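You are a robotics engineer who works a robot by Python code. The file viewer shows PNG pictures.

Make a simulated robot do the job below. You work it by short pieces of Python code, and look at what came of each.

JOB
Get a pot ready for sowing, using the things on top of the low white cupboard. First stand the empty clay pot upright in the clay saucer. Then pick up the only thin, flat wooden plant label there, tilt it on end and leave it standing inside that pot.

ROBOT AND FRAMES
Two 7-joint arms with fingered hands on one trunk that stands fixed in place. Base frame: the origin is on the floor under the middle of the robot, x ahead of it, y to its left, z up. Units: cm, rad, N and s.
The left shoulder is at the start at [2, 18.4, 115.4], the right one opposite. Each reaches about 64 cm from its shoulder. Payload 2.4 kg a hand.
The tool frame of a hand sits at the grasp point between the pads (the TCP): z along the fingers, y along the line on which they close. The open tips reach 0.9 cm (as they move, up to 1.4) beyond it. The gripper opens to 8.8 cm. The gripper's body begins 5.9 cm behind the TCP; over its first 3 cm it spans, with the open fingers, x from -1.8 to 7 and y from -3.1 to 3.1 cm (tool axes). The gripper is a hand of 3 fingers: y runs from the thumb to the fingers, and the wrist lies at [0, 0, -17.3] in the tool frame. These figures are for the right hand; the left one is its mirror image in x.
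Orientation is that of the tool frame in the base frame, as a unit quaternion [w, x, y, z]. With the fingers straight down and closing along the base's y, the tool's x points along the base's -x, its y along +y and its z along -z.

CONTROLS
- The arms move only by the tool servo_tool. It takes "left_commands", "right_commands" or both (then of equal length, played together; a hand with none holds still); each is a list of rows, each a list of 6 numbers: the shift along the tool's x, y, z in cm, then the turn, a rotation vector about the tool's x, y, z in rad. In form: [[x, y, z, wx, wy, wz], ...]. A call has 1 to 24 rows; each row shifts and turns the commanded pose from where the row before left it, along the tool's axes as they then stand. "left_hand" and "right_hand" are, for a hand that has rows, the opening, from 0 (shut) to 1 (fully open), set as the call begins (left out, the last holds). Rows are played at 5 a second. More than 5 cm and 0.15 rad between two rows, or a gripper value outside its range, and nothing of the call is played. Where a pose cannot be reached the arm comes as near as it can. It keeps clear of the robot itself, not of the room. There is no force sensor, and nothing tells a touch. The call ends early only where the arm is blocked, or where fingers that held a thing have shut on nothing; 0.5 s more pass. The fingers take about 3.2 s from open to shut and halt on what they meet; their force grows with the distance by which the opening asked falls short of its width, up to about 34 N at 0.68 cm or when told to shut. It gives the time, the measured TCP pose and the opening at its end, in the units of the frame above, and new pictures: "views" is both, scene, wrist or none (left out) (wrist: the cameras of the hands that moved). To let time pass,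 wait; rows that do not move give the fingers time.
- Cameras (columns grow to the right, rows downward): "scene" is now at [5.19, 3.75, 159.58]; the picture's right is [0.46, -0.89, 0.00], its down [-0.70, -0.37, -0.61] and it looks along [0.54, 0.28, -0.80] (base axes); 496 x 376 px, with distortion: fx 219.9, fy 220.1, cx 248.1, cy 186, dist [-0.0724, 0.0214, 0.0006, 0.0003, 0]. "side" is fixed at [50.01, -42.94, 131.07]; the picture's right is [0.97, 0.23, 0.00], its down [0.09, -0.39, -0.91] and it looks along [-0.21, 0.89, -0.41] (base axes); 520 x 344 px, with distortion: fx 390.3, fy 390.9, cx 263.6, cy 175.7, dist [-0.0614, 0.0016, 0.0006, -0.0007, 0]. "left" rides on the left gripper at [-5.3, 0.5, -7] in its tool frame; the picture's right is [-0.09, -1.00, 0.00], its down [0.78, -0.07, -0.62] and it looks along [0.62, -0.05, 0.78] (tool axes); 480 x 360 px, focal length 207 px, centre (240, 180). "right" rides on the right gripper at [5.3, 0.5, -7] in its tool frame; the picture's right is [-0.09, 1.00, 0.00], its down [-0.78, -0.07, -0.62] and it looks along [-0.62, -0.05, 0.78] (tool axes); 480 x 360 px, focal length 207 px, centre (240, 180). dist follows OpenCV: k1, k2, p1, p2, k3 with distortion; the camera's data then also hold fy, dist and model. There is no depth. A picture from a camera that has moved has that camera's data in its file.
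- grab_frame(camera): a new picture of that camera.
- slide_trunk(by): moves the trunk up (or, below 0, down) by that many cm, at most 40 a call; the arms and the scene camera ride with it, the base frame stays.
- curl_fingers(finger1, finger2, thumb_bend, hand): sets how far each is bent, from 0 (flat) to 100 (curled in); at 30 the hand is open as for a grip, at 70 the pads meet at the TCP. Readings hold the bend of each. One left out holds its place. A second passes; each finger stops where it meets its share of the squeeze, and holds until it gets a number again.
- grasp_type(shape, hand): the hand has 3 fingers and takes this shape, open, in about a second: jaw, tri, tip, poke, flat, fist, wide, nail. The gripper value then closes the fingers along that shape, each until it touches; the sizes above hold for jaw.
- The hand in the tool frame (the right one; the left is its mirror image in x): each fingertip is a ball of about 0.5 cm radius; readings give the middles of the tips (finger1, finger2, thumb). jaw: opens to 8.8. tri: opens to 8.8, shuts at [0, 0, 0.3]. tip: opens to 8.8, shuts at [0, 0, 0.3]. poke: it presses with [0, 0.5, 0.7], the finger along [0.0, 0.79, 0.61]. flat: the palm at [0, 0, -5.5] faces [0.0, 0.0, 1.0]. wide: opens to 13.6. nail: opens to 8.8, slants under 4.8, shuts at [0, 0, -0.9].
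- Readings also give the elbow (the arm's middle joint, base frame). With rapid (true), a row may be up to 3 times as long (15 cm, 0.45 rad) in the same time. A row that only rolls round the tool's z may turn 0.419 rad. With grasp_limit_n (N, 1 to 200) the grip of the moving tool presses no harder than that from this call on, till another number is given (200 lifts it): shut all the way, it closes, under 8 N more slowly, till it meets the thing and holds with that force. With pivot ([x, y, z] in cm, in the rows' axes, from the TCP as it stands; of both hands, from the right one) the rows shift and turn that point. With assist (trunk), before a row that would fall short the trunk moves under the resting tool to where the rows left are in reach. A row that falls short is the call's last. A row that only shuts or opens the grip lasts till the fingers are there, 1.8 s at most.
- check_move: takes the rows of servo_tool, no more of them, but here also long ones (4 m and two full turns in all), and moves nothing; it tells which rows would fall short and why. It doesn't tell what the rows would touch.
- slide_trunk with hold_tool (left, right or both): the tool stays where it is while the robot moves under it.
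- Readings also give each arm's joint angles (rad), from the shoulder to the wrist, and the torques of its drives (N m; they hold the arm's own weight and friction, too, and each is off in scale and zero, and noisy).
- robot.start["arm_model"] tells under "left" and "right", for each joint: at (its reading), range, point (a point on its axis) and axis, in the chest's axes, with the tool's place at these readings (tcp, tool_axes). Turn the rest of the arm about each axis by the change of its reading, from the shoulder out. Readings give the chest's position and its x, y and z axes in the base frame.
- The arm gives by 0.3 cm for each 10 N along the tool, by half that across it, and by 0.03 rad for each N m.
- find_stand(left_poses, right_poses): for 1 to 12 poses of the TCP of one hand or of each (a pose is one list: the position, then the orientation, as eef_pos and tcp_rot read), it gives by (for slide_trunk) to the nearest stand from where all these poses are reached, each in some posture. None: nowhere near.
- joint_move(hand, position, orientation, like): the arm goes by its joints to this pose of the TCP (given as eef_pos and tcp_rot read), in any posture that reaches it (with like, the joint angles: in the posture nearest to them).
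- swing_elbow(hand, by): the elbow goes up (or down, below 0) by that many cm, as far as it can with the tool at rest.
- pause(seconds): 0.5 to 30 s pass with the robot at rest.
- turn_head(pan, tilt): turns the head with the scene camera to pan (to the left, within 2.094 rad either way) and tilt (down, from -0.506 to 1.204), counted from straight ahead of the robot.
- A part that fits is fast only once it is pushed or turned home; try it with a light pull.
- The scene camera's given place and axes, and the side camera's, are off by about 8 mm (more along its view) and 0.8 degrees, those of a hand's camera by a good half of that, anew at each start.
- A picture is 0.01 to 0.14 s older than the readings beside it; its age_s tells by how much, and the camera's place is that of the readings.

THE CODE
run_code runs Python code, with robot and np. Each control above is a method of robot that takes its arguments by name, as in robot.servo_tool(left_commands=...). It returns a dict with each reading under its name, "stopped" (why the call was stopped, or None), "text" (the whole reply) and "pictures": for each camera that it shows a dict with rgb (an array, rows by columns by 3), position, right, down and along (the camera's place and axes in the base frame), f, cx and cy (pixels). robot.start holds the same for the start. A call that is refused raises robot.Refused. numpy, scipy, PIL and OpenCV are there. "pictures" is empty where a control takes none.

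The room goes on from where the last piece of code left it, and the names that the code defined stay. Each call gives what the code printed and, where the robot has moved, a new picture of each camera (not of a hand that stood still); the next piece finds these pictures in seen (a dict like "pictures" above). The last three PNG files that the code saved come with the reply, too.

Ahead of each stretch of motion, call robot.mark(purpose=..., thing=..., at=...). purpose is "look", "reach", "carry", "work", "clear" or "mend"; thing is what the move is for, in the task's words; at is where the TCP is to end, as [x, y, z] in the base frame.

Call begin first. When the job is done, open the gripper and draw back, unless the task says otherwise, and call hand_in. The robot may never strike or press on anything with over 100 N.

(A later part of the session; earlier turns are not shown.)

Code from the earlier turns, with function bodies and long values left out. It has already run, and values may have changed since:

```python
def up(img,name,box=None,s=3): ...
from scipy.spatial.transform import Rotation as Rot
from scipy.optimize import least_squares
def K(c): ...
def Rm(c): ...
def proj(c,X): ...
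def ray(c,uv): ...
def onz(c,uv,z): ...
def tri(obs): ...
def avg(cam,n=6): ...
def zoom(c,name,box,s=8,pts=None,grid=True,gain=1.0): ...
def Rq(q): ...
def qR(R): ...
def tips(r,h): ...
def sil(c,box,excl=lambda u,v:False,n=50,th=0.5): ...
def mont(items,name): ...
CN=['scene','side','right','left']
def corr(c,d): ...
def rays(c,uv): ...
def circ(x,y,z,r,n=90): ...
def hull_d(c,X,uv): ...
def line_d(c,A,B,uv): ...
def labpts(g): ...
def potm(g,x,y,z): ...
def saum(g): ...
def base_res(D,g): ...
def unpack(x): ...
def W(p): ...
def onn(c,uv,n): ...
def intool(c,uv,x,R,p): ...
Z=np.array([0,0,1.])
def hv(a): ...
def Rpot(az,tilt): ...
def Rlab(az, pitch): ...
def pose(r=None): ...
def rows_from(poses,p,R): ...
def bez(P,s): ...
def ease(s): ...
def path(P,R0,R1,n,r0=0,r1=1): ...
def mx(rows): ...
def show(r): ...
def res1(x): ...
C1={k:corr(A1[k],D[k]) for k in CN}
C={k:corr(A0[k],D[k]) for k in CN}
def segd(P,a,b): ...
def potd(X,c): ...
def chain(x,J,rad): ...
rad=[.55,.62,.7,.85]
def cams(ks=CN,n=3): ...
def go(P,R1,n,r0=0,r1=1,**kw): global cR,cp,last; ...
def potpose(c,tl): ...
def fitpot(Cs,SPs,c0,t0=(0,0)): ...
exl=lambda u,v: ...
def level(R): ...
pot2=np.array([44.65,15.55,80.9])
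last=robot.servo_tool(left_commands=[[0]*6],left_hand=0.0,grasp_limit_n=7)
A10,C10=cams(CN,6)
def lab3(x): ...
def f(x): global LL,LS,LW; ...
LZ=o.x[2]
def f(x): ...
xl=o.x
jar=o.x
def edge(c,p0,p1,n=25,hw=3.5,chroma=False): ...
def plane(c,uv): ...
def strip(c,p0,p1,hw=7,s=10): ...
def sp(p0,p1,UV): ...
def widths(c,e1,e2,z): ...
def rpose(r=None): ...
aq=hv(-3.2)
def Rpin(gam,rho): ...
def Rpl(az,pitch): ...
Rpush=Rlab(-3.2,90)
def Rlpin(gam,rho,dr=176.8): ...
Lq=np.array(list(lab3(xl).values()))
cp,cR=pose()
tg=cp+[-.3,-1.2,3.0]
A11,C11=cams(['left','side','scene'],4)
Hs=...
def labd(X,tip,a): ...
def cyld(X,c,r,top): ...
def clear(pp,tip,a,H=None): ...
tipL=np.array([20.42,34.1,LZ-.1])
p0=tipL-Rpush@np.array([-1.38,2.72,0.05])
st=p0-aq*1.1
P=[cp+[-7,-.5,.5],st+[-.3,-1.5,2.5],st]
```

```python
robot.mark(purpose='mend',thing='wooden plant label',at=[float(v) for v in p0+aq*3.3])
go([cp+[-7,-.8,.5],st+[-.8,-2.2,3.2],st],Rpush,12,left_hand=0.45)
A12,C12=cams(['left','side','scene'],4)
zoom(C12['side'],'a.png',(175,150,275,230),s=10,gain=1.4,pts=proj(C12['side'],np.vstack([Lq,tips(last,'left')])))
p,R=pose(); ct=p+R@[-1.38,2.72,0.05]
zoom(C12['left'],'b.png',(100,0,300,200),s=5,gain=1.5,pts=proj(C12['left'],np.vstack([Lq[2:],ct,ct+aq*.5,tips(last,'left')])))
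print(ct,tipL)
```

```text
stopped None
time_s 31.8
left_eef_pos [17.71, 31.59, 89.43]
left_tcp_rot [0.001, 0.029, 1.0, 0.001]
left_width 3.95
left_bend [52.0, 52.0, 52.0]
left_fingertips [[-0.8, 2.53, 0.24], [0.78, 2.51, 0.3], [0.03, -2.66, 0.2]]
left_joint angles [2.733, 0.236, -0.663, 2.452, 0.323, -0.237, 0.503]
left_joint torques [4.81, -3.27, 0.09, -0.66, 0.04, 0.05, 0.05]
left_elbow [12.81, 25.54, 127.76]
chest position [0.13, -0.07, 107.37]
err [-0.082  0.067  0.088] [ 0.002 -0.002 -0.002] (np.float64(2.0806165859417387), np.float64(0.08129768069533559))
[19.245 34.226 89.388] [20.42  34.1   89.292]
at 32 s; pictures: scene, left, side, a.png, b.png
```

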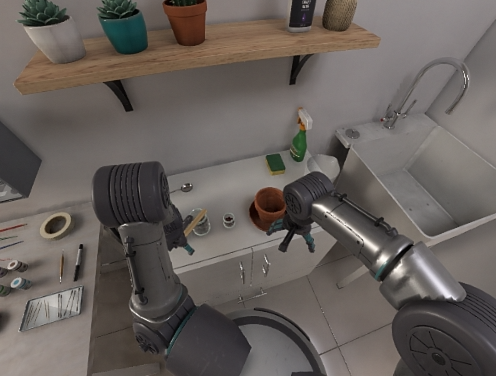

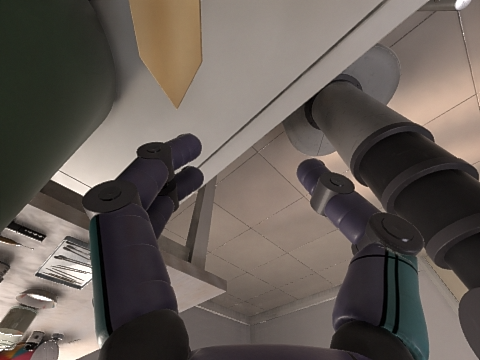

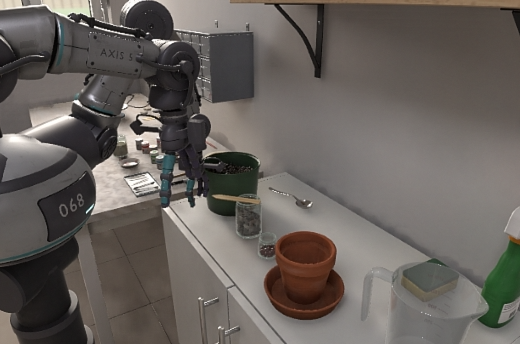

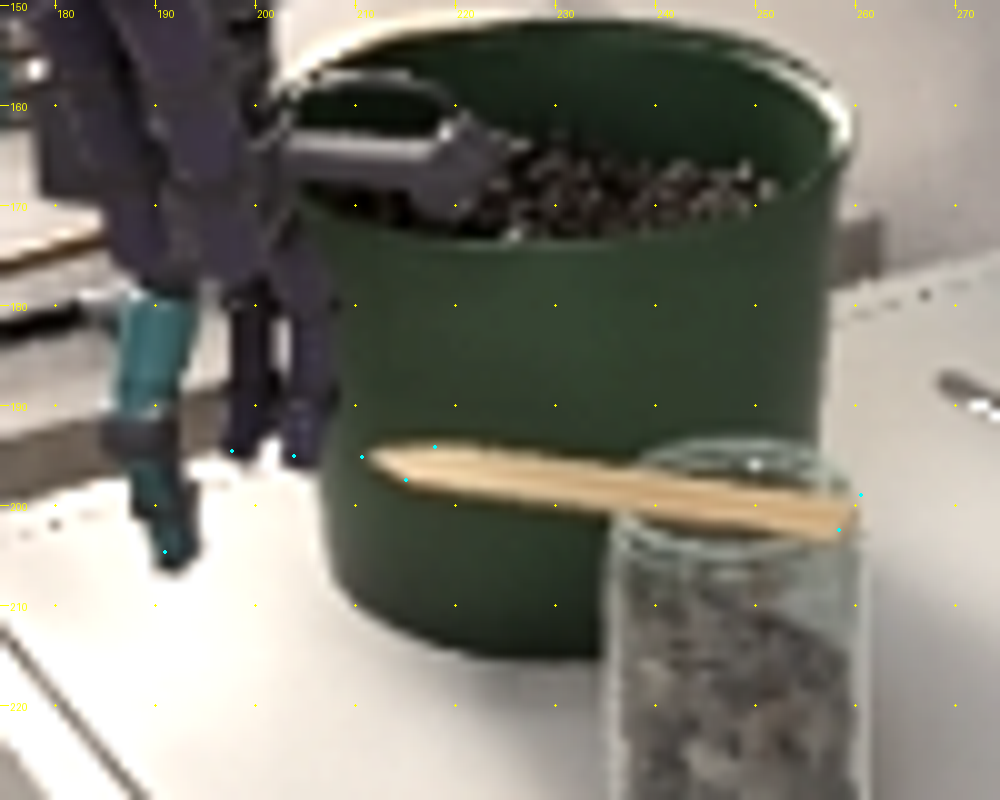

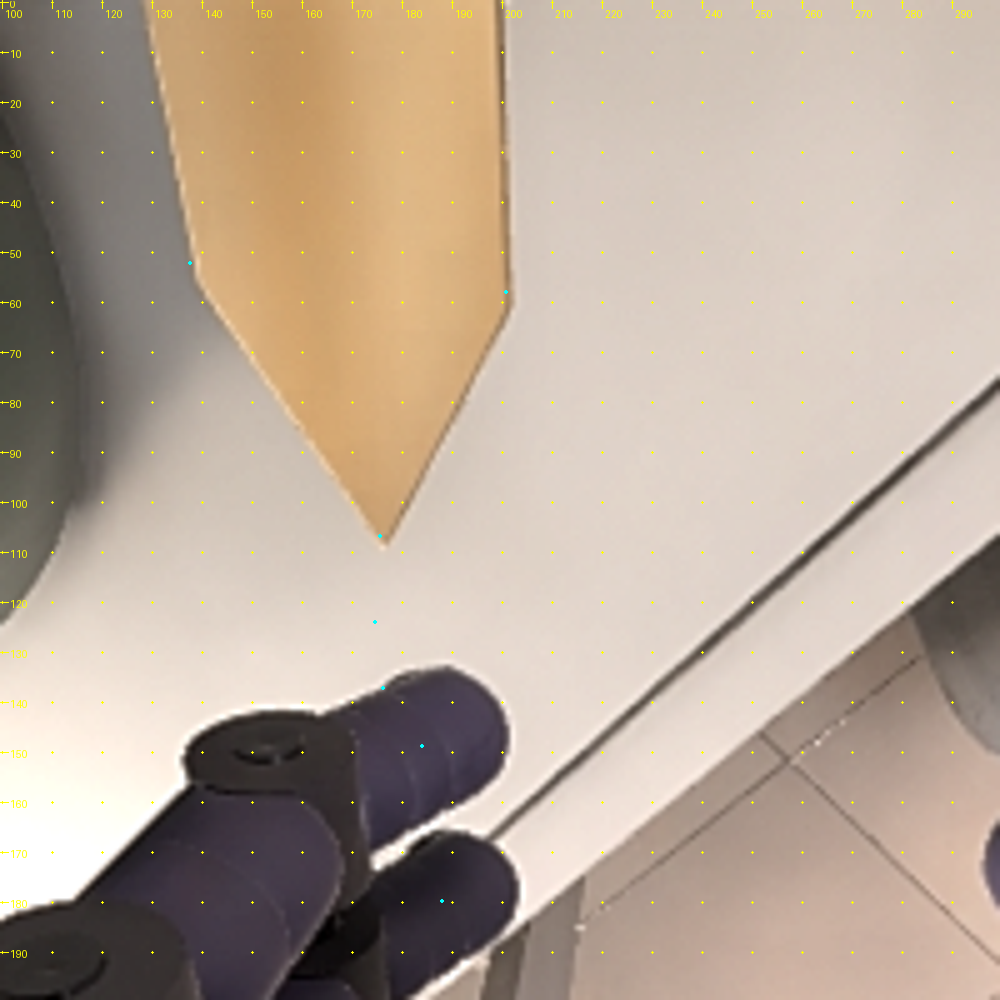

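```python
d=np.array([0,.08,-.15])
go([cp+d*1.6+aq*1.5,cp+d+aq*3,cp+d+aq*4.4],Rpush,10)
A13,C13=cams(['left','side','scene'],4)
Lq2=Lq+aq*3.3
zoom(C13['side'],'a.png',(190,150,290,230),s=10,gain=1.4,pts=proj(C13['side'],np.vstack([Lq2,tips(last,'left')])))
zoom(C13['left'],'b.png',(60,0,300,200),s=4,gain=1.5,pts=proj(C13['left'],np.vstack([Lq2[2:],tips(last,'left'),circ(jar[0],jar[1],LZ-.3,jar[2])])))
zoom(C13['scene'],'c.png',(165,190,245,250),s=12,gain=1.4,pts=proj(C13['scene'],Lq2))
```

```text
stopped None
time_s 34.0
left_eef_pos [22.08, 31.42, 89.24]
left_tcp_rot [0.0, 0.029, 1.0, 0.0]
left_width 3.95
left_bend [52.0, 52.0, 52.0]
left_fingertips [[-0.8, 2.53, 0.24], [0.78, 2.51, 0.3], [0.03, -2.66, 0.2]]
left_joint angles [2.621, 0.185, -0.553, 2.286, 0.377, -0.342, 0.586]
left_joint torques [6.07, -3.09, 0.15, -0.75, 0.04, 0.08, 0.06]
left_elbow [15.6, 24.1, 126.33]
chest position [0.14, -0.09, 107.37]
err [-0.105  0.063  0.048] [ 0.     0.    -0.002] (np.float64(0.5827152531293142), np.float64(1.4041997435749458e-17))
at 34 s; pictures: scene, left, side, a.png, b.png, c.png
```

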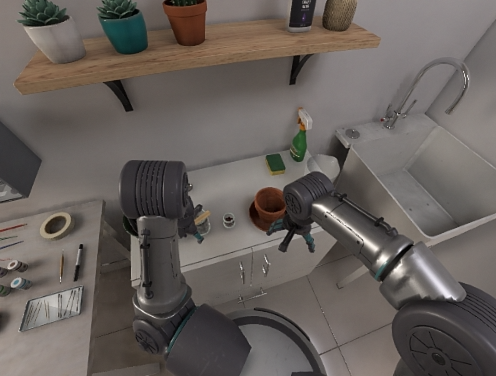

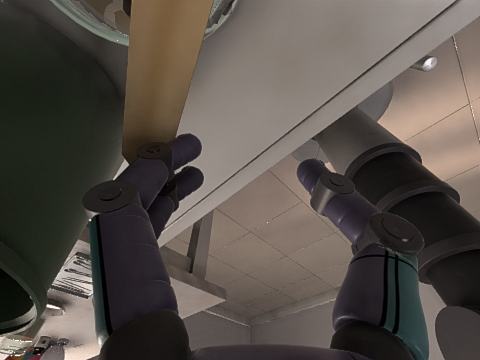

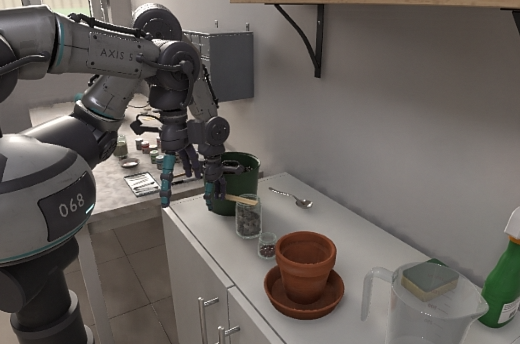

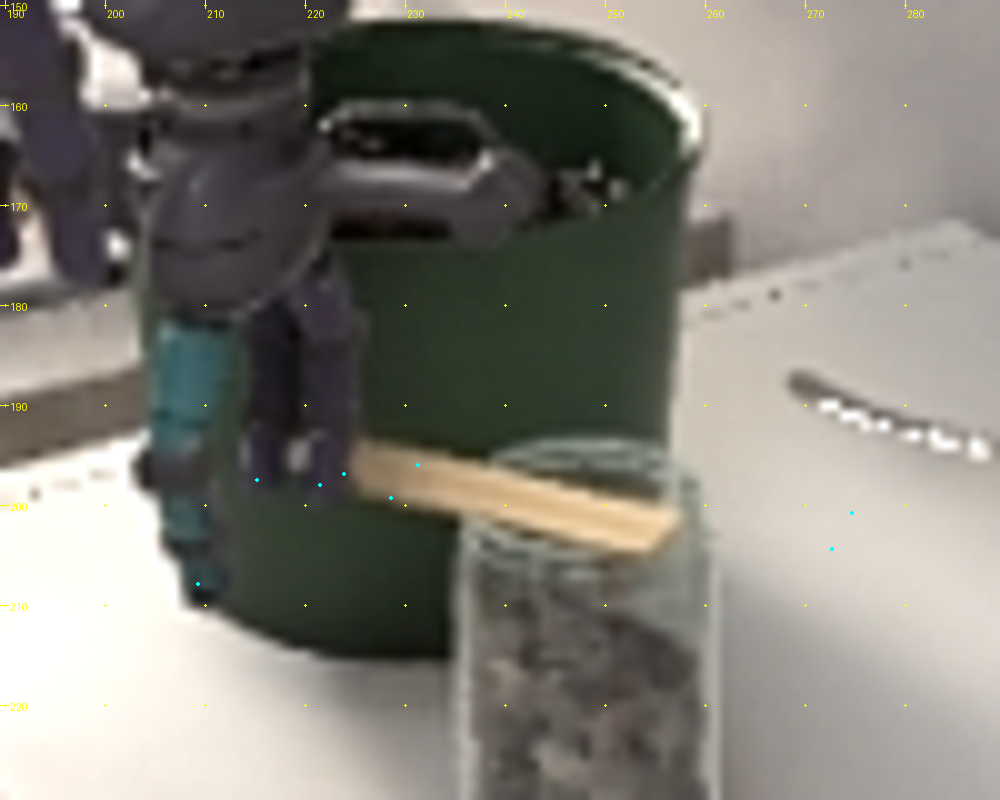

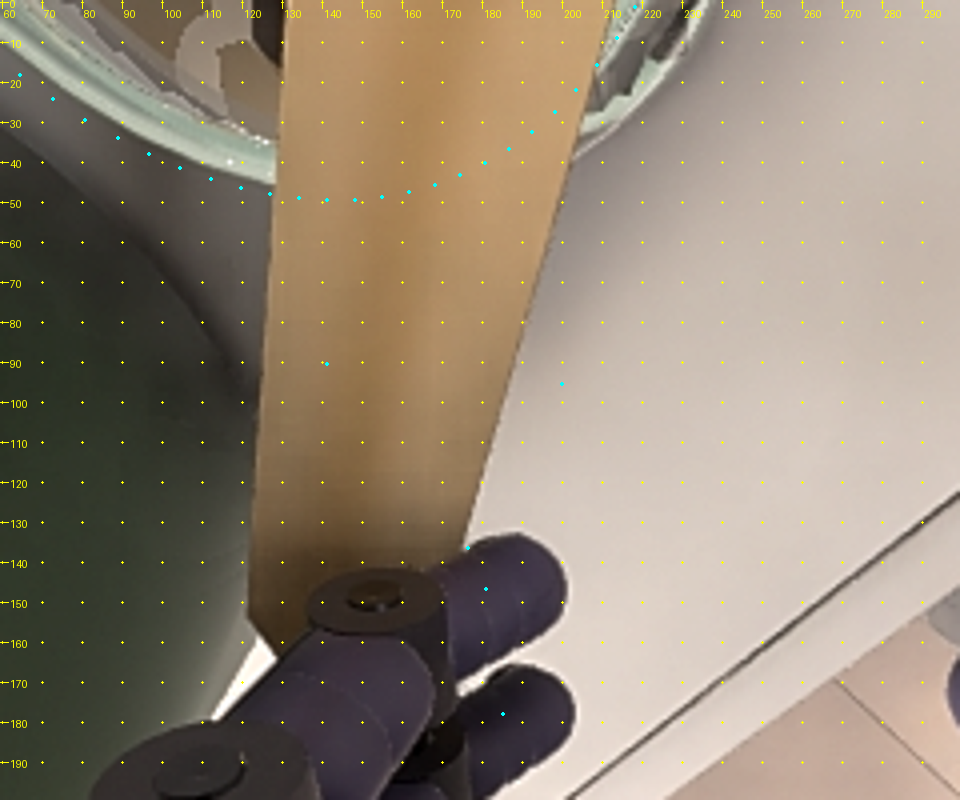

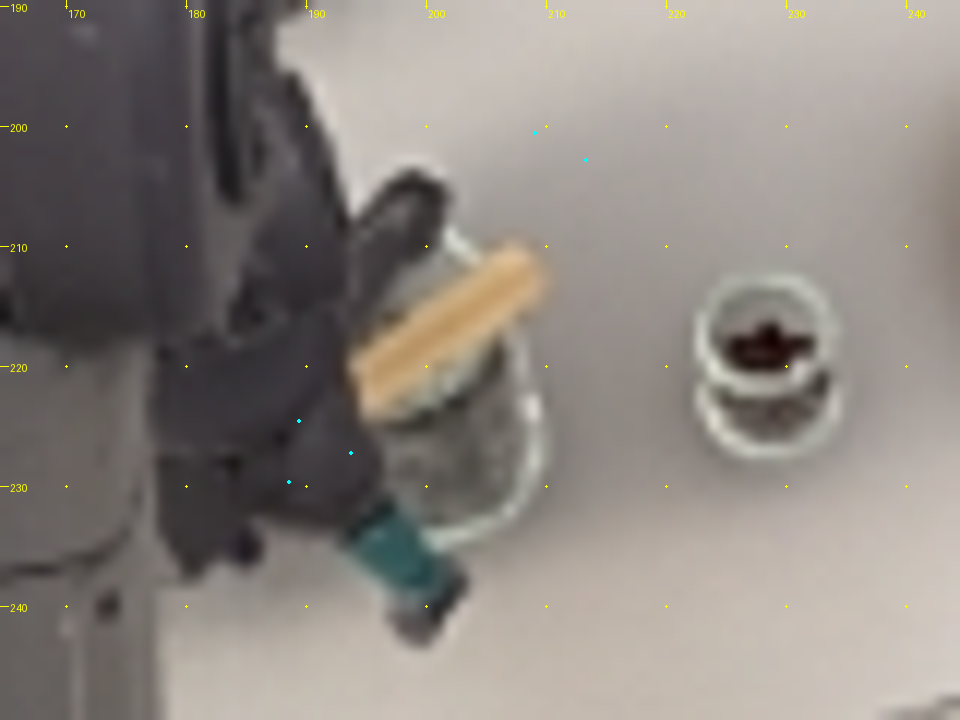

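```python
cL,cS,cN=C13['left'],C13['side'],C13['scene']
ef=edge(cL,(210.5,3),(176.5,131),chroma=True); eb=edge(cL,(131,3),(121.7,135),chroma=True)
def f(x):
    Lq=lab3(x)
    return np.r_[(proj(cL,[Lq['sb']])-[(121,154.5)]).ravel()/2,(proj(cS,[Lq['f'],Lq['b']])-[(254.3,205),(258,201)]).ravel(),(proj(cN,[Lq['f'],Lq['b']])-[(211,213.2),(208.3,209.5)]).ravel(),
       line_d(cL,Lq['f'],Lq['sf'],ef)/6,line_d(cL,Lq['b'],Lq['sb'],eb)/6,line_d(cS,Lq['b'],Lq['sb'],[(226,193.3)]),x[5]*30]
o=least_squares(f,[31.5,32,89.3,2.8,0,0]); xl=o.x; print(xl,np.degrees(xl[3:]),o.fun[:10]); print(lab3(xl))
o=least_squares(lambda x:f([x[0],x[1],LZ,x[2],0,0]),[31.5,32,2.8]); print('flat',o.x,o.fun[:10]); xlf=np.array([o.x[0],o.x[1],LZ,o.x[2],0,0])
for x in (xl,xlf):
    Lq=lab3(x); a=(Lq['tip']-x[:3])/LL; com=x[:3]+a*5.56; print('com',com,np.linalg.norm(com[:2]-jar[:2]),np.cross(a,np.r_[jar[:2],LZ]-com)[2],[np.linalg.norm(Lq[k][:2]-jar[:2]) for k in 'fb'])
print(tips(last,'left'))
print(tri([(C12['left'],(176.3,109.5)),(C10['left'],(312.5,263.8)),(C11['left'],(291.7,234.3)),(C12['side'],(211,195))]))
print(last['text'])
```

```text
[31.89  31.37  90.033  2.741  0.086 -0.002] [157.04    4.937  -0.141] [-0.039 -0.008 -0.558 -0.402  0.54   0.471  0.225  0.07  -0.12   0.088]
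{'f': array([31.545, 30.556, 90.031]), 'b': array([32.234, 32.184, 90.036]), 'tip': array([21.017, 35.976, 89.014]), 'sf': array([22.032, 34.586, 89.139]), 'sb': array([22.722, 36.214, 89.143])}
flat [32.096 31.505  2.769] [-0.245  1.311  0.637  2.015  1.521  2.822  0.539  0.359  0.097  0.497]
com [26.789 33.531 89.555] 2.4347454992334625 -1.7595938201085755 [np.float64(4.685244076244406), np.float64(3.9626774835373513)]
com [26.918 33.531 89.392] 2.3167481305947666 -1.6714304434244789 [np.float64(4.709422105238529), np.float64(4.033333736022904)]
[[23.025 33.899 89.   ]
 [21.447 33.971 88.94 ]
 [21.896 28.766 89.04 ]]
(array([20.324, 34.12 , 89.303]), [array([-1.9, -3.1]), array([ 0.1, -0.2]), array([0.3, 1.1]), array([-0.3,  0.3])])
time_s: 34.0
left_eef_pos: [22.08, 31.42, 89.24]
left_tcp_rot: [0.0, 0.029, 1.0, 0.0]
left_width: 3.95
left_shape: jaw
left_bend: [52.0, 52.0, 52.0]
left_fingertips: [[-0.8, 2.53, 0.24], [0.78, 2.51, 0.3], [0.03, -2.66, 0.2]]
left_joint angles: [2.621, 0.185, -0.553, 2.286, 0.377, -0.342, 0.586]
left_joint torques: [6.07, -3.09, 0.15, -0.75, 0.04, 0.08, 0.06]
left_elbow: [15.6, 24.1, 126.33]
right_eef_pos: [27.21, 4.57, 106.25]
right_tcp_rot: [0.001, -0.001, 1.0, 0.0]
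right_width: 8.8
right_shape: jaw
right_bend: [30.0, 30.0, 30.0]
right_fingertips: [[0.73, 4.91, 0.37], [-0.79, 4.9, 0.41], [0.07, -4.99, 0.31]]
right_joint angles: [2.615, -0.105, 0.976, 1.464, -0.391, -1.304, -0.536]
right_joint torques: [4.6, 3.23, 0.99, -2.1, 0.06, -0.02, 0.0]
right_elbow: [14.89, -13.77, 127.17]
left joints allow a turn about the tool's z of: [4.887, -3.142]
trunk travel left (down, up): [-28.8, 54.2]
chest position: [0.14, -0.09, 107.37]
chest axes: [[1.0, 0.0, -0.0003], [0.0, 1.0, -0.0001], [0.0003, 0.0001, 1.0]]
head pan, tilt: [0.48, 0.92]
at 34 s; pictures: none, as the robot has not moved
```

```python
A13,C13=cams(CN,8)
cL,cS,cN=C13['left'],C13['side'],C13['scene']
o=least_squares(lambda x:f(x)[:-1],xl); xr=o.x; print(xr,np.degrees(xr[3:]),o.fun[:10],np.sqrt(np.diag(np.linalg.inv(o.jac.T@o.jac)))*.5); print(lab3(xr))
zoom(cS,'a.png',(210,180,270,215),s=20,gain=1.4,pts=proj(cS,list(lab3(xlf).values())))
zoom(C12['side'],'b.png',(210,180,270,215),s=20,gain=1.4,pts=proj(cS,list(lab3([32.2,33.45,LZ,np.radians(176.8),0,0]).values())))
zoom(cL,'c.png',(100,110,220,220),s=9,gain=3)
```

```text
[31.88  31.378 90.019  2.74   0.096 -0.108] [157.008   5.484  -6.197] [ 0.004 -0.052 -0.539  0.012  0.46   0.134  0.243  0.225 -0.204 -0.   ] [0.062 0.055 0.088 0.007 0.013 0.093]
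{'f': array([31.545, 30.565, 89.924]), 'b': array([32.215, 32.191, 90.114]), 'tip': array([21.02 , 35.986, 88.886]), 'sf': array([22.043, 34.597, 88.933]), 'sb': array([22.713, 36.222, 89.123])}
at 34 s; pictures: a.png, b.png, c.png
```

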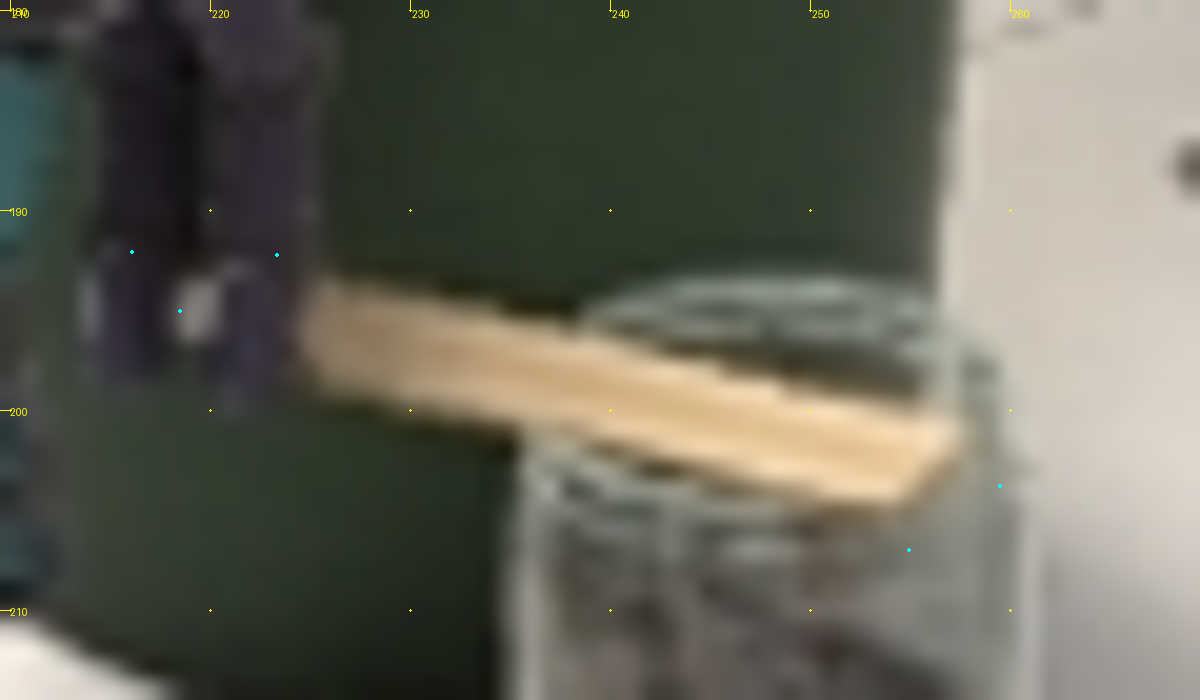

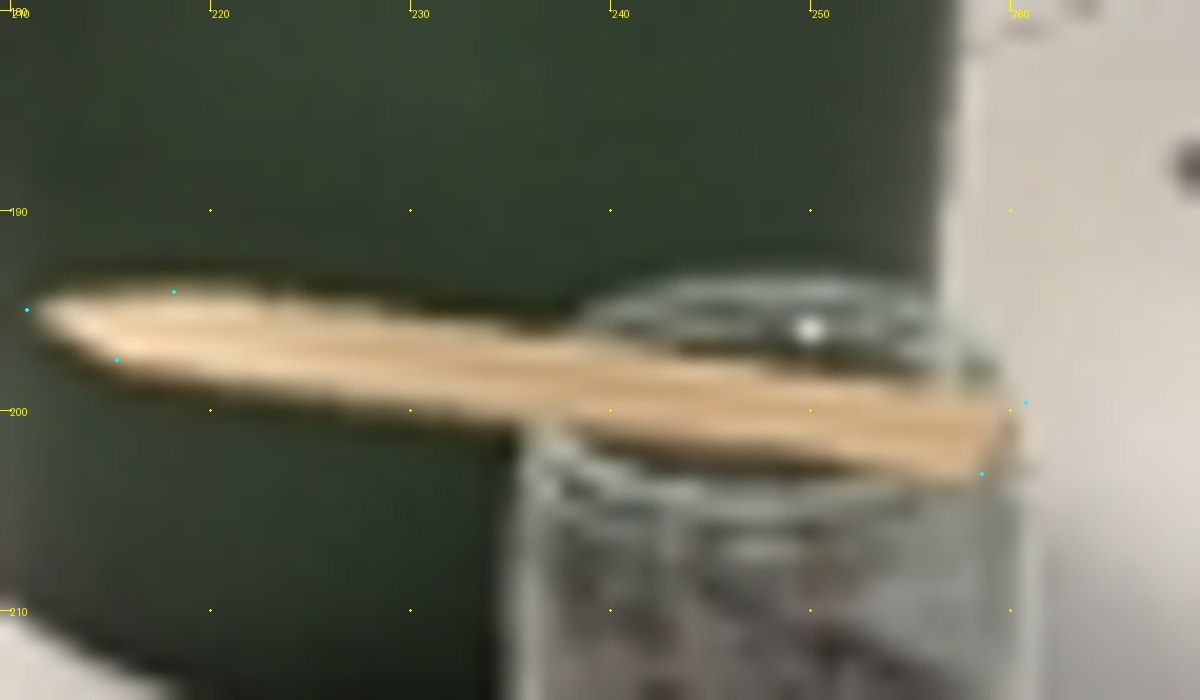

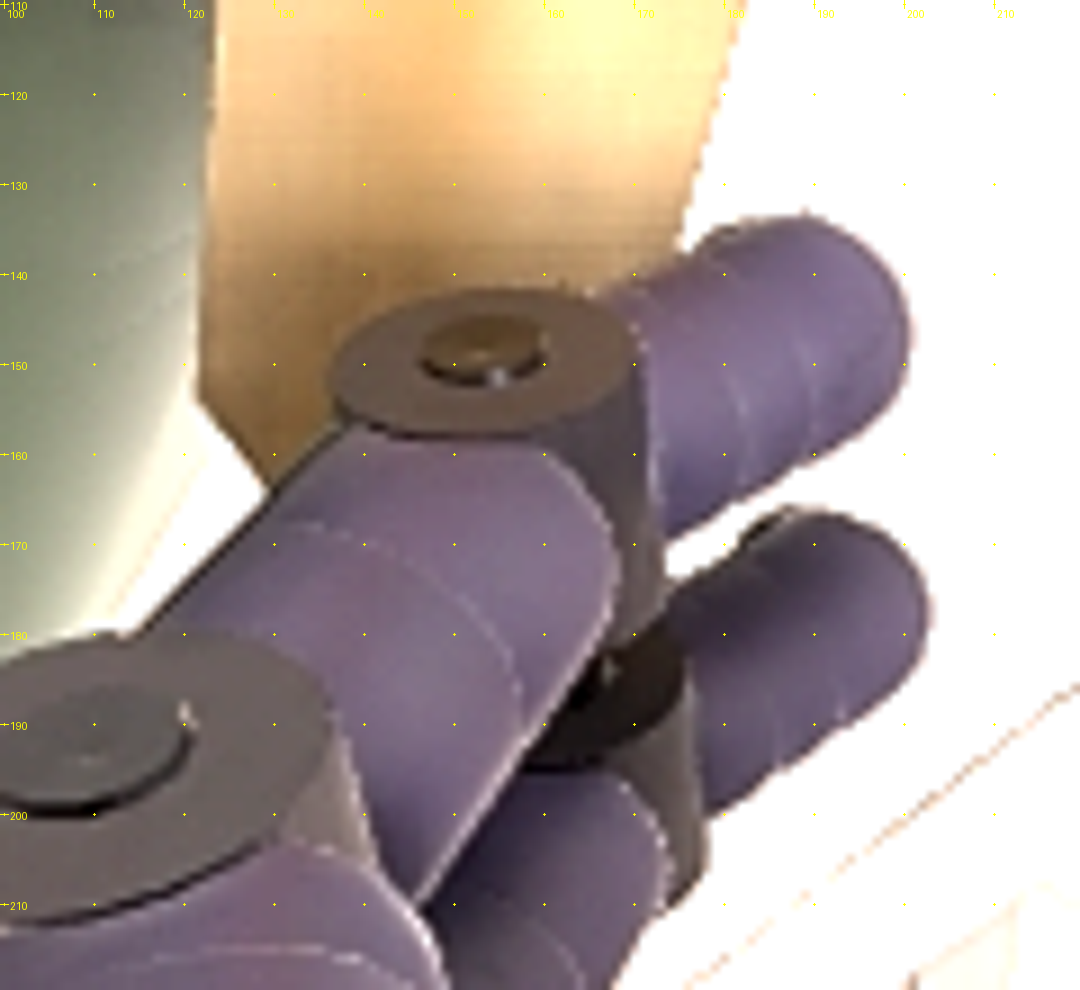

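```python
def gopts(pp,**kw):
    global cp,cR,last
    rows=rows_from(pp,cp,cR)
    ck=robot.check_move(left_commands=rows)
    if 'every row is in reach' not in ck['text']: print(ck['text']); return False
    last=robot.servo_tool(left_commands=rows,**kw); cp,cR=pp[-1]; show(last)
    p,R=pose(); print('err',p-cp,Rot.from_matrix(R@cR.T).as_rotvec(),mx(rows))
    if last['stopped']: cp,cR=p,R
    return last['stopped'] is None
pts=[cp+np.array(v) for v in [(0,-.01,.15),(0,-.03,.35),(0,-.06,.6),(-.03,-.15,1.0),(-.05,-.25,1.7),(-.05,-.25,2.5),(-.05,-.2,3.0)]]
robot.mark(purpose='mend',thing='wooden plant label',at=[float(v) for v in pts[-1]])
gopts([(q,cR) for q in pts])
A14,C14=cams(['left','side','scene'],6)
zoom(C14['side'],'a.png',(205,170,275,215),s=16,gain=1.4,pts=proj(C14['side'],list(lab3(xlf).values())))
zoom(C14['left'],'b.png',(80,0,280,200),s=5,gain=1.6,pts=proj(C14['left'],np.vstack([list(lab3(xlf).values())[2:],circ(jar[0],jar[1],LZ-.3,jar[2])])))
zoom(C14['scene'],'c.png',(175,195,235,245),s=14,gain=1.4,pts=proj(C14['scene'],list(lab3(xlf).values())))
```

```text
stopped None
time_s 35.7
left_eef_pos [22.3, 31.24, 92.28]
left_tcp_rot [0.0, 0.029, 1.0, 0.0]
left_width 3.95
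left_bend [52.0, 52.0, 52.0]
left_fingertips [[-0.8, 2.53, 0.24], [0.78, 2.51, 0.3], [0.03, -2.66, 0.2]]
left_joint angles [2.714, 0.093, -0.593, 2.286, 0.361, -0.473, 0.607]
left_joint torques [5.62, -3.02, -0.27, -1.01, -0.04, -0.06, 0.08]
left_elbow [13.79, 22.28, 128.26]
chest position [0.13, -0.1, 107.37]
err [0.165 0.083 0.088] [ 0.     0.    -0.002] (np.float64(0.7999999999999972), np.float64(0.0))
at 36 s; pictures: scene, left, side, a.png, b.png, c.png
```

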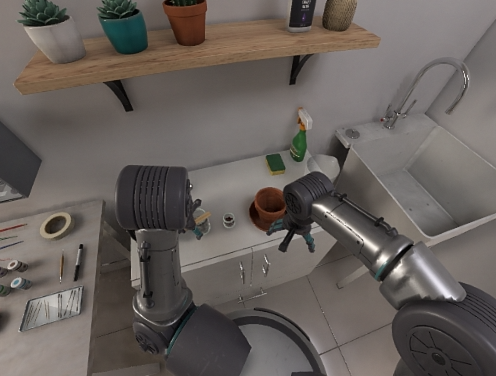

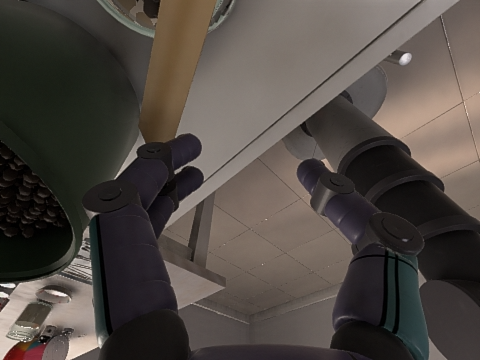

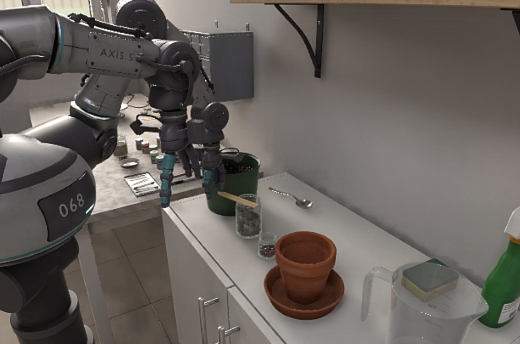

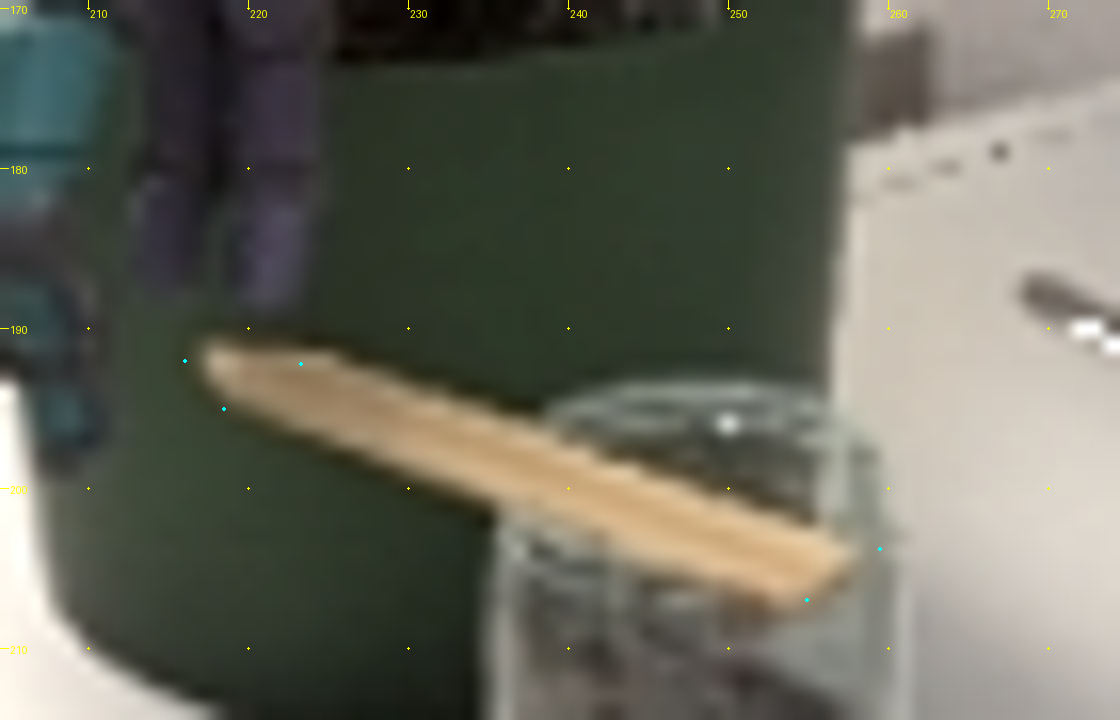

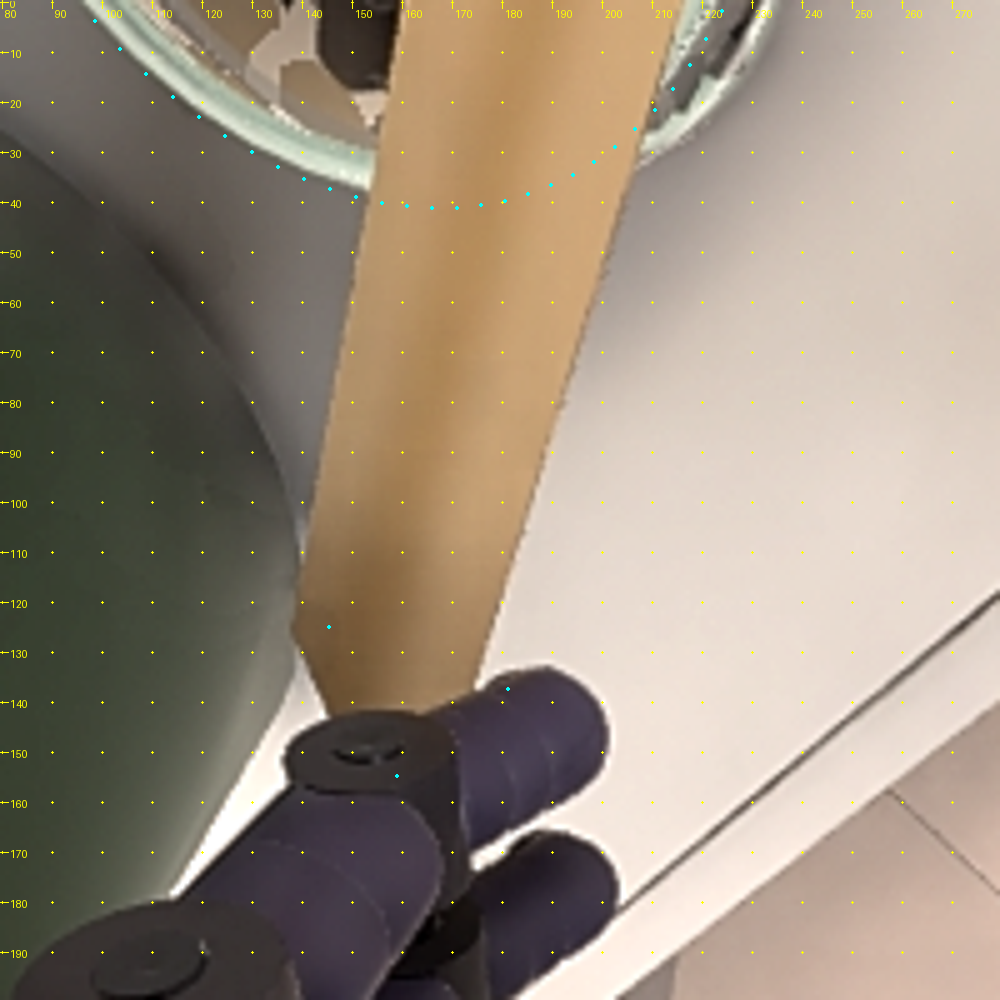

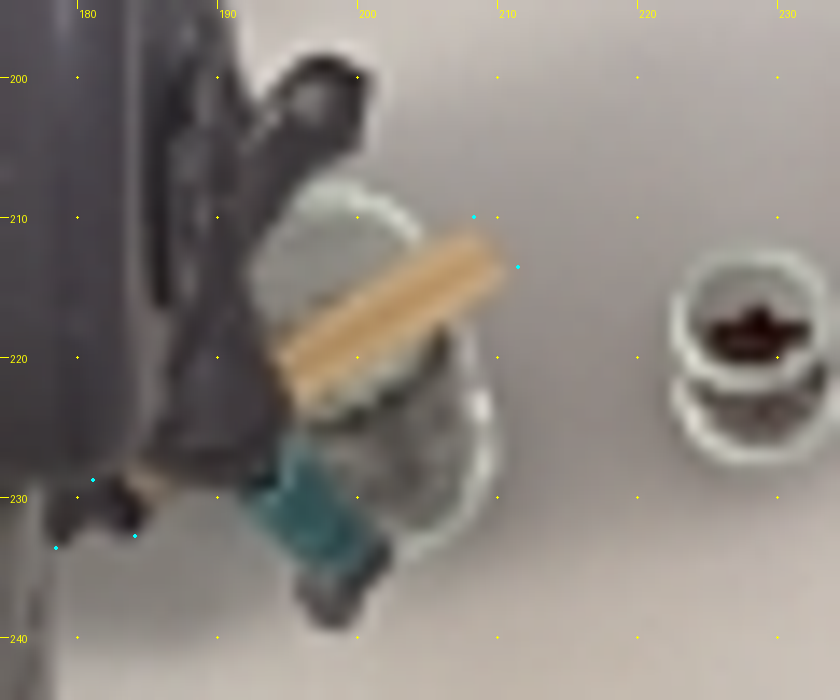

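```python
cL,cS,cN=C14['left'],C14['side'],C14['scene']
ef=edge(cL,(215.5,3),(176,131),chroma=True); eb=edge(cL,(159,3),(139.5,115),chroma=True)
def f(x):
    Lq=lab3(x)
    return np.r_[(proj(cL,[Lq['sb']])-[(137.7,125.3)]).ravel()/2,(proj(cS,[Lq['f'],Lq['b'],Lq['tip']])-[(254,207.5),(258.7,204),(216.8,191)]).ravel(),(proj(cN,[Lq['f'],Lq['b']])-[(211.3,214.4),(208.5,210.7)]).ravel(),
       line_d(cL,Lq['f'],Lq['sf'],ef)/6,line_d(cL,Lq['b'],Lq['sb'],eb)/6,x[5]*30]
o=least_squares(f,xlf); print(o.x,np.degrees(o.x[3:]),o.fun[:12])
o=least_squares(lambda x:f([x[0],x[1],LZ,x[2],0,0]),[31.5,32,2.8]); print('flat',o.x,o.fun[:12]); xlf=np.array([o.x[0],o.x[1],LZ,o.x[2],0,0])
ld=np.degrees(xlf[3]); aq=-hv(ld); tipL=lab3(xlf)['tip']-Z*.1; com=tipL+aq*6.29
print(ld,tipL,com,np.linalg.norm(com[:2]-jar[:2]),np.cross(aq,np.r_[jar[:2],LZ]-com)[2])
body=[[-5.6,.5,-7.3,1.6],[3,0,-7,1.8],[0,0,-7.5,2.6],[0,0,-12.5,3.4],[0,0,-17.3,4.0]]
Ho=np.array(chain(-.8,[(4.9,.35),(4.5,-1.15),(3.65,-3.25),(1.9,-6)],rad)+chain(.8,[(4.9,.35),(4.5,-1.15),(3.65,-3.25),(1.9,-6)],rad)+chain(0,[(-5,.3),(-4.6,-1.),(-3.6,-3.25),(-1.9,-6)],rad)+body)
Rf=Rpot(ld-5,-24); fk=np.array([0,4.78,-.1])
pf=tipL-aq*1.4-Rf@fk
P=[cp+[.3,1.5,2.5],pf-aq*.5+Z*3.5,pf]
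pp=path([cp]+P,cR,Rf,15,0,.85); print(mx(rows_from(pp,cp,cR)))
clear(pp,tipL,aq,Ho)
print(robot.check_move(left_commands=rows_from(pp+[(pf+aq*4.2,Rf)],cp,cR))['text'])
```

```text
[31.898 31.41  89.33   2.723 -0.016 -0.002] [156.01   -0.891  -0.126] [ 0.029 -0.092 -0.189 -0.167  0.006  0.219 -0.128 -0.128  0.067 -0.083 -0.072 -0.099]
flat [31.856 31.407  2.719] [ 0.116 -0.318 -0.396 -0.441 -0.17  -0.026 -0.132  0.247 -0.031 -0.071 -0.151 -0.097]
155.76751395648228 [21.049 36.271 89.292] [26.785 33.689 89.292] 2.379645261860757 1.6599164353970473
(np.float64(0.5139000391030127), np.float64(0.12288332686729232))
[22.2 31.3 92.4] {'lab': 2.1, 'jar': 3.6, 'small': 12.8, 'green': 2.8, 'pot': 18.6}
[22.2 31.5 92.7] {'lab': 2.2, 'jar': 4.0, 'small': 12.8, 'green': 2.7, 'pot': 18.8}
[22.3 31.8 93.1] {'lab': 2.4, 'jar': 4.4, 'small': 12.7, 'green': 2.4, 'pot': 18.6}
[22.4 32.2 93.4] {'lab': 2.6, 'jar': 4.9, 'small': 12.6, 'green': 2.0, 'pot': 18.4}
[22.5 32.5 93.7] {'lab': 2.7, 'jar': 5.3, 'small': 12.5, 'green': 1.7, 'pot': 18.2}
[22.6 33.  93.9] {'lab': 2.7, 'jar': 5.7, 'small': 12.5, 'green': 1.5, 'pot': 18.1}
[22.7 33.4 93.9] {'lab': 2.7, 'jar': 5.9, 'small': 12.4, 'green': 1.3, 'pot': 18.1}
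[22.9 33.8 93.9] {'lab': 2.5, 'jar': 5.7, 'small': 12.3, 'green': 1.2, 'pot': 18.1}
[23.  34.1 93.7] {'lab': 2.2, 'jar': 5.4, 'small': 12.1, 'green': 1.2, 'pot': 18.1}
[23.2 34.3 93.3] {'lab': 1.8, 'jar': 5.1, 'small': 11.9, 'green': 1.2, 'pot': 18.2}
[23.3 34.5 92.9] {'lab': 1.4, 'jar': 4.7, 'small': 11.7, 'green': 1.3, 'pot': 18.3}
[23.4 34.6 92.4] {'lab': 1.0, 'jar': 4.4, 'small': 11.3, 'green': 1.3, 'pot': 18.3}
[23.5 34.7 91.9] {'lab': 0.8, 'jar': 3.9, 'small': 11.0, 'green': 1.4, 'pot': 18.2}
[23.6 34.7 91.5] {'lab': 0.8, 'jar': 3.5, 'small': 10.6, 'green': 1.3, 'pot': 18.1}
[23.6 34.7 91.1] {'lab': 0.7, 'jar': 3.2, 'small': 10.3, 'green': 1.3, 'pot': 18.0}
every row is in reach
left fingertips at the last pose, as now bent (base frame): [[25.9, 34.9, 89.9], [25.2, 33.5, 89.9], [29.6, 31.9, 92.0]]
at 36 s; pictures: scene, side
```

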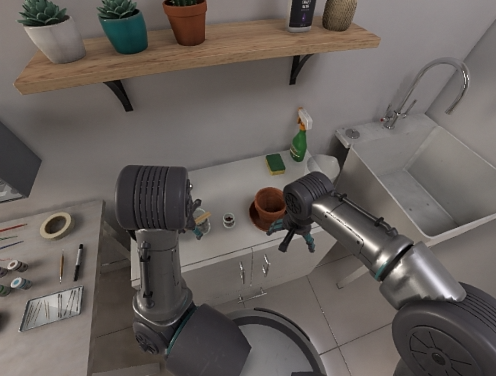

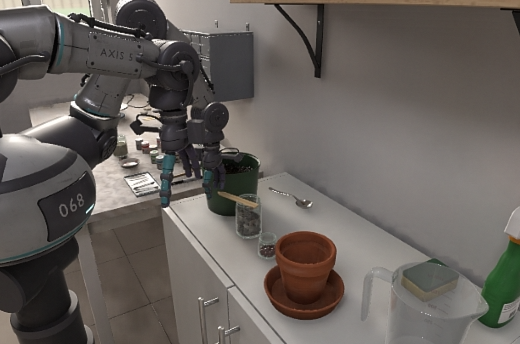

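```python
gl=[(54.5,70),(60,49),(97,30.5),(75,112),(145,148.5),(100,138)]; gs=[(200.2,164),(260,163.5),(230,151.4)]; gn=[(122.3,218),(140,195.5)]
o=least_squares(lambda x:np.r_[hull_d(C['left'],circ(*x),gl),hull_d(C['side'],circ(*x),gs),hull_d(C1['scene'],circ(*x),gn)],[21,47,92,7.3]); print(o.x,o.fun); green=o.x
print([round(float((cyld(q+Ho[:,:3]@Q.T,green,green[3],green[2]+.1)-Ho[:,3]).min()),1) for q,Q in pp])
zoom(cL,'a.png',(0,0,240,360),s=3,gain=2,pts=proj(cL,circ(*green)),grid=False)
```

```text
[21.182 46.593 92.806  7.723] [ 0.904  0.016 -0.599 -2.648  0.918  0.668 -0.933  0.76  -0.055  0.944  1.026]
[2.1, 2.0, 1.7, 1.3, 1.0, 0.7, 0.5, 0.4, 0.4, 0.4, 0.5, 0.6, 0.6, 0.6, 0.6]
at 36 s; pictures: a.png
```

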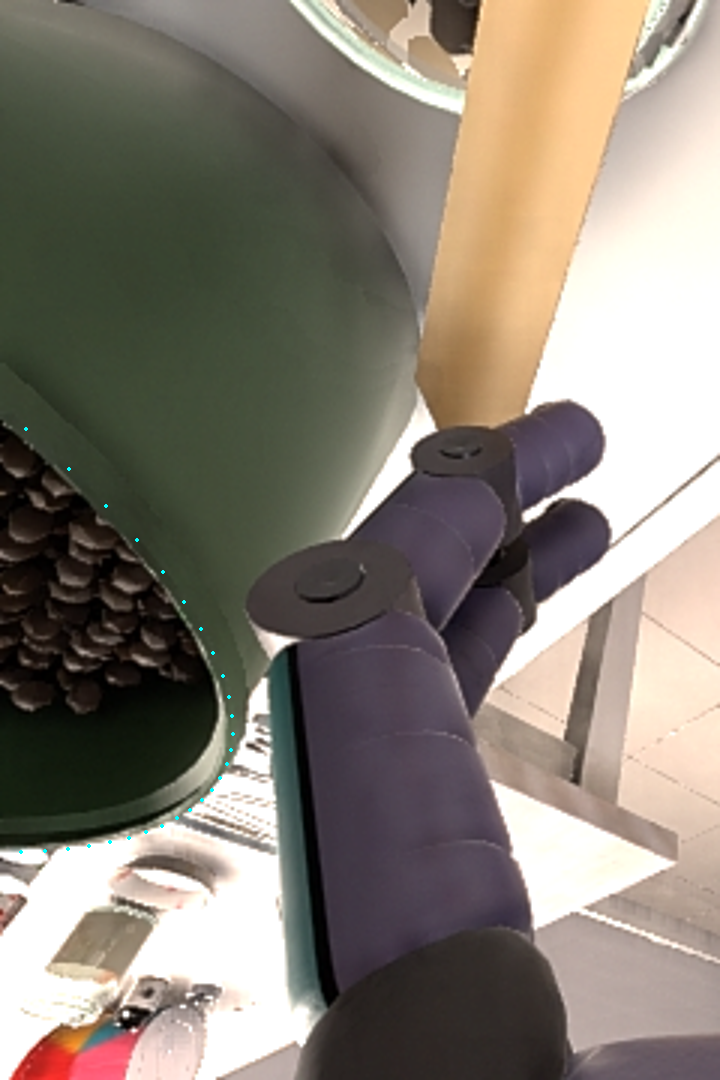

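```python
Rf=Rot.from_rotvec(aq*np.radians(12)).as_matrix()@Rpot(ld-2,-24); print(Rf[:,2]); fk=np.array([0,4.76,-.2])
pf=tipL-aq*1.2-Rf@fk
P=[cp+[.3,.8,2.2],pf-aq*.5+Z*3.2+[-.3,-1.2,0],pf]
pp=path([cp]+P,cR,Rf,15,0,.85)
gc=[round(float((cyld(q+Ho[:,:3]@Q.T,green,7.85,92.9)-Ho[:,3]+np.clip(91.8-(q+Ho[:,:3]@Q.T)[:,2],0,None)*.15).min()),1) for q,Q in pp]
lc=[round(float((labd(q+Ho[:,:3]@Q.T,tipL,aq)-Ho[:,3]).min()),1) for q,Q in pp]; print(gc,lc,mx(rows_from(pp,cp,cR)))
robot.mark(purpose='mend',thing='wooden plant label',at=[float(v) for v in pf+aq*4])
if min(gc)>=.7 and min(lc)>=.5:
    go(P,Rf,15,0,.85,left_hand=1.0,grasp_limit_n=200)
    A15,C15=cams(['left','side'],4)
    Lq=np.array(list(lab3(xlf).values()))
    zoom(C15['side'],'a.png',(190,150,280,220),s=11,gain=1.5,pts=proj(C15['side'],np.vstack([Lq,tips(last,'left')])))
    zoom(C15['left'],'b.png',(60,60,420,260),s=3,gain=1.8,pts=proj(C15['left'],np.vstack([Lq,tips(last,'left')])))
    print(tips(last,'left'),tipL)
```

```text
[ 0.443 -0.006 -0.897]
[2.1, 2.0, 1.8, 1.6, 1.4, 1.2, 1.1, 1.1, 1.1, 1.1, 1.2, 1.2, 1.2, 1.1, 1.0] [2.0, 2.2, 2.4, 2.5, 2.6, 2.6, 2.5, 2.3, 2.0, 1.5, 1.1, 0.8, 0.6, 0.6, 0.6] (np.float64(0.536300812230606), np.float64(0.12498606930544084))
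stopped None
time_s 39.2
left_eef_pos [23.75, 34.65, 90.93]
left_tcp_rot [0.192, -0.496, 0.839, -0.118]
left_width 8.8
left_bend [30.0, 30.0, 30.0]
left_fingertips [[-0.83, 4.94, 0.47], [0.79, 4.88, 0.38], [0.05, -4.99, 0.29]]
left_joint angles [2.847, 0.403, -0.782, 2.403, 1.747, -0.29, 0.059]
left_joint torques [3.86, -4.82, 0.96, -0.84, 0.07, -0.17, 0.0]
left_elbow [9.96, 29.35, 127.11]
chest position [0.13, -0.09, 107.41]
err [-0.03   0.174 -0.045] [-0.001  0.004 -0.001] (np.float64(0.536300812230606), np.float64(0.12498606930544084))
[[20.432 37.748 88.76 ]
 [19.736 36.299 88.532]
 [27.78  32.206 92.596]] [21.049 36.271 89.292]
at 39 s; pictures: scene, left, side, a.png, b.png
```

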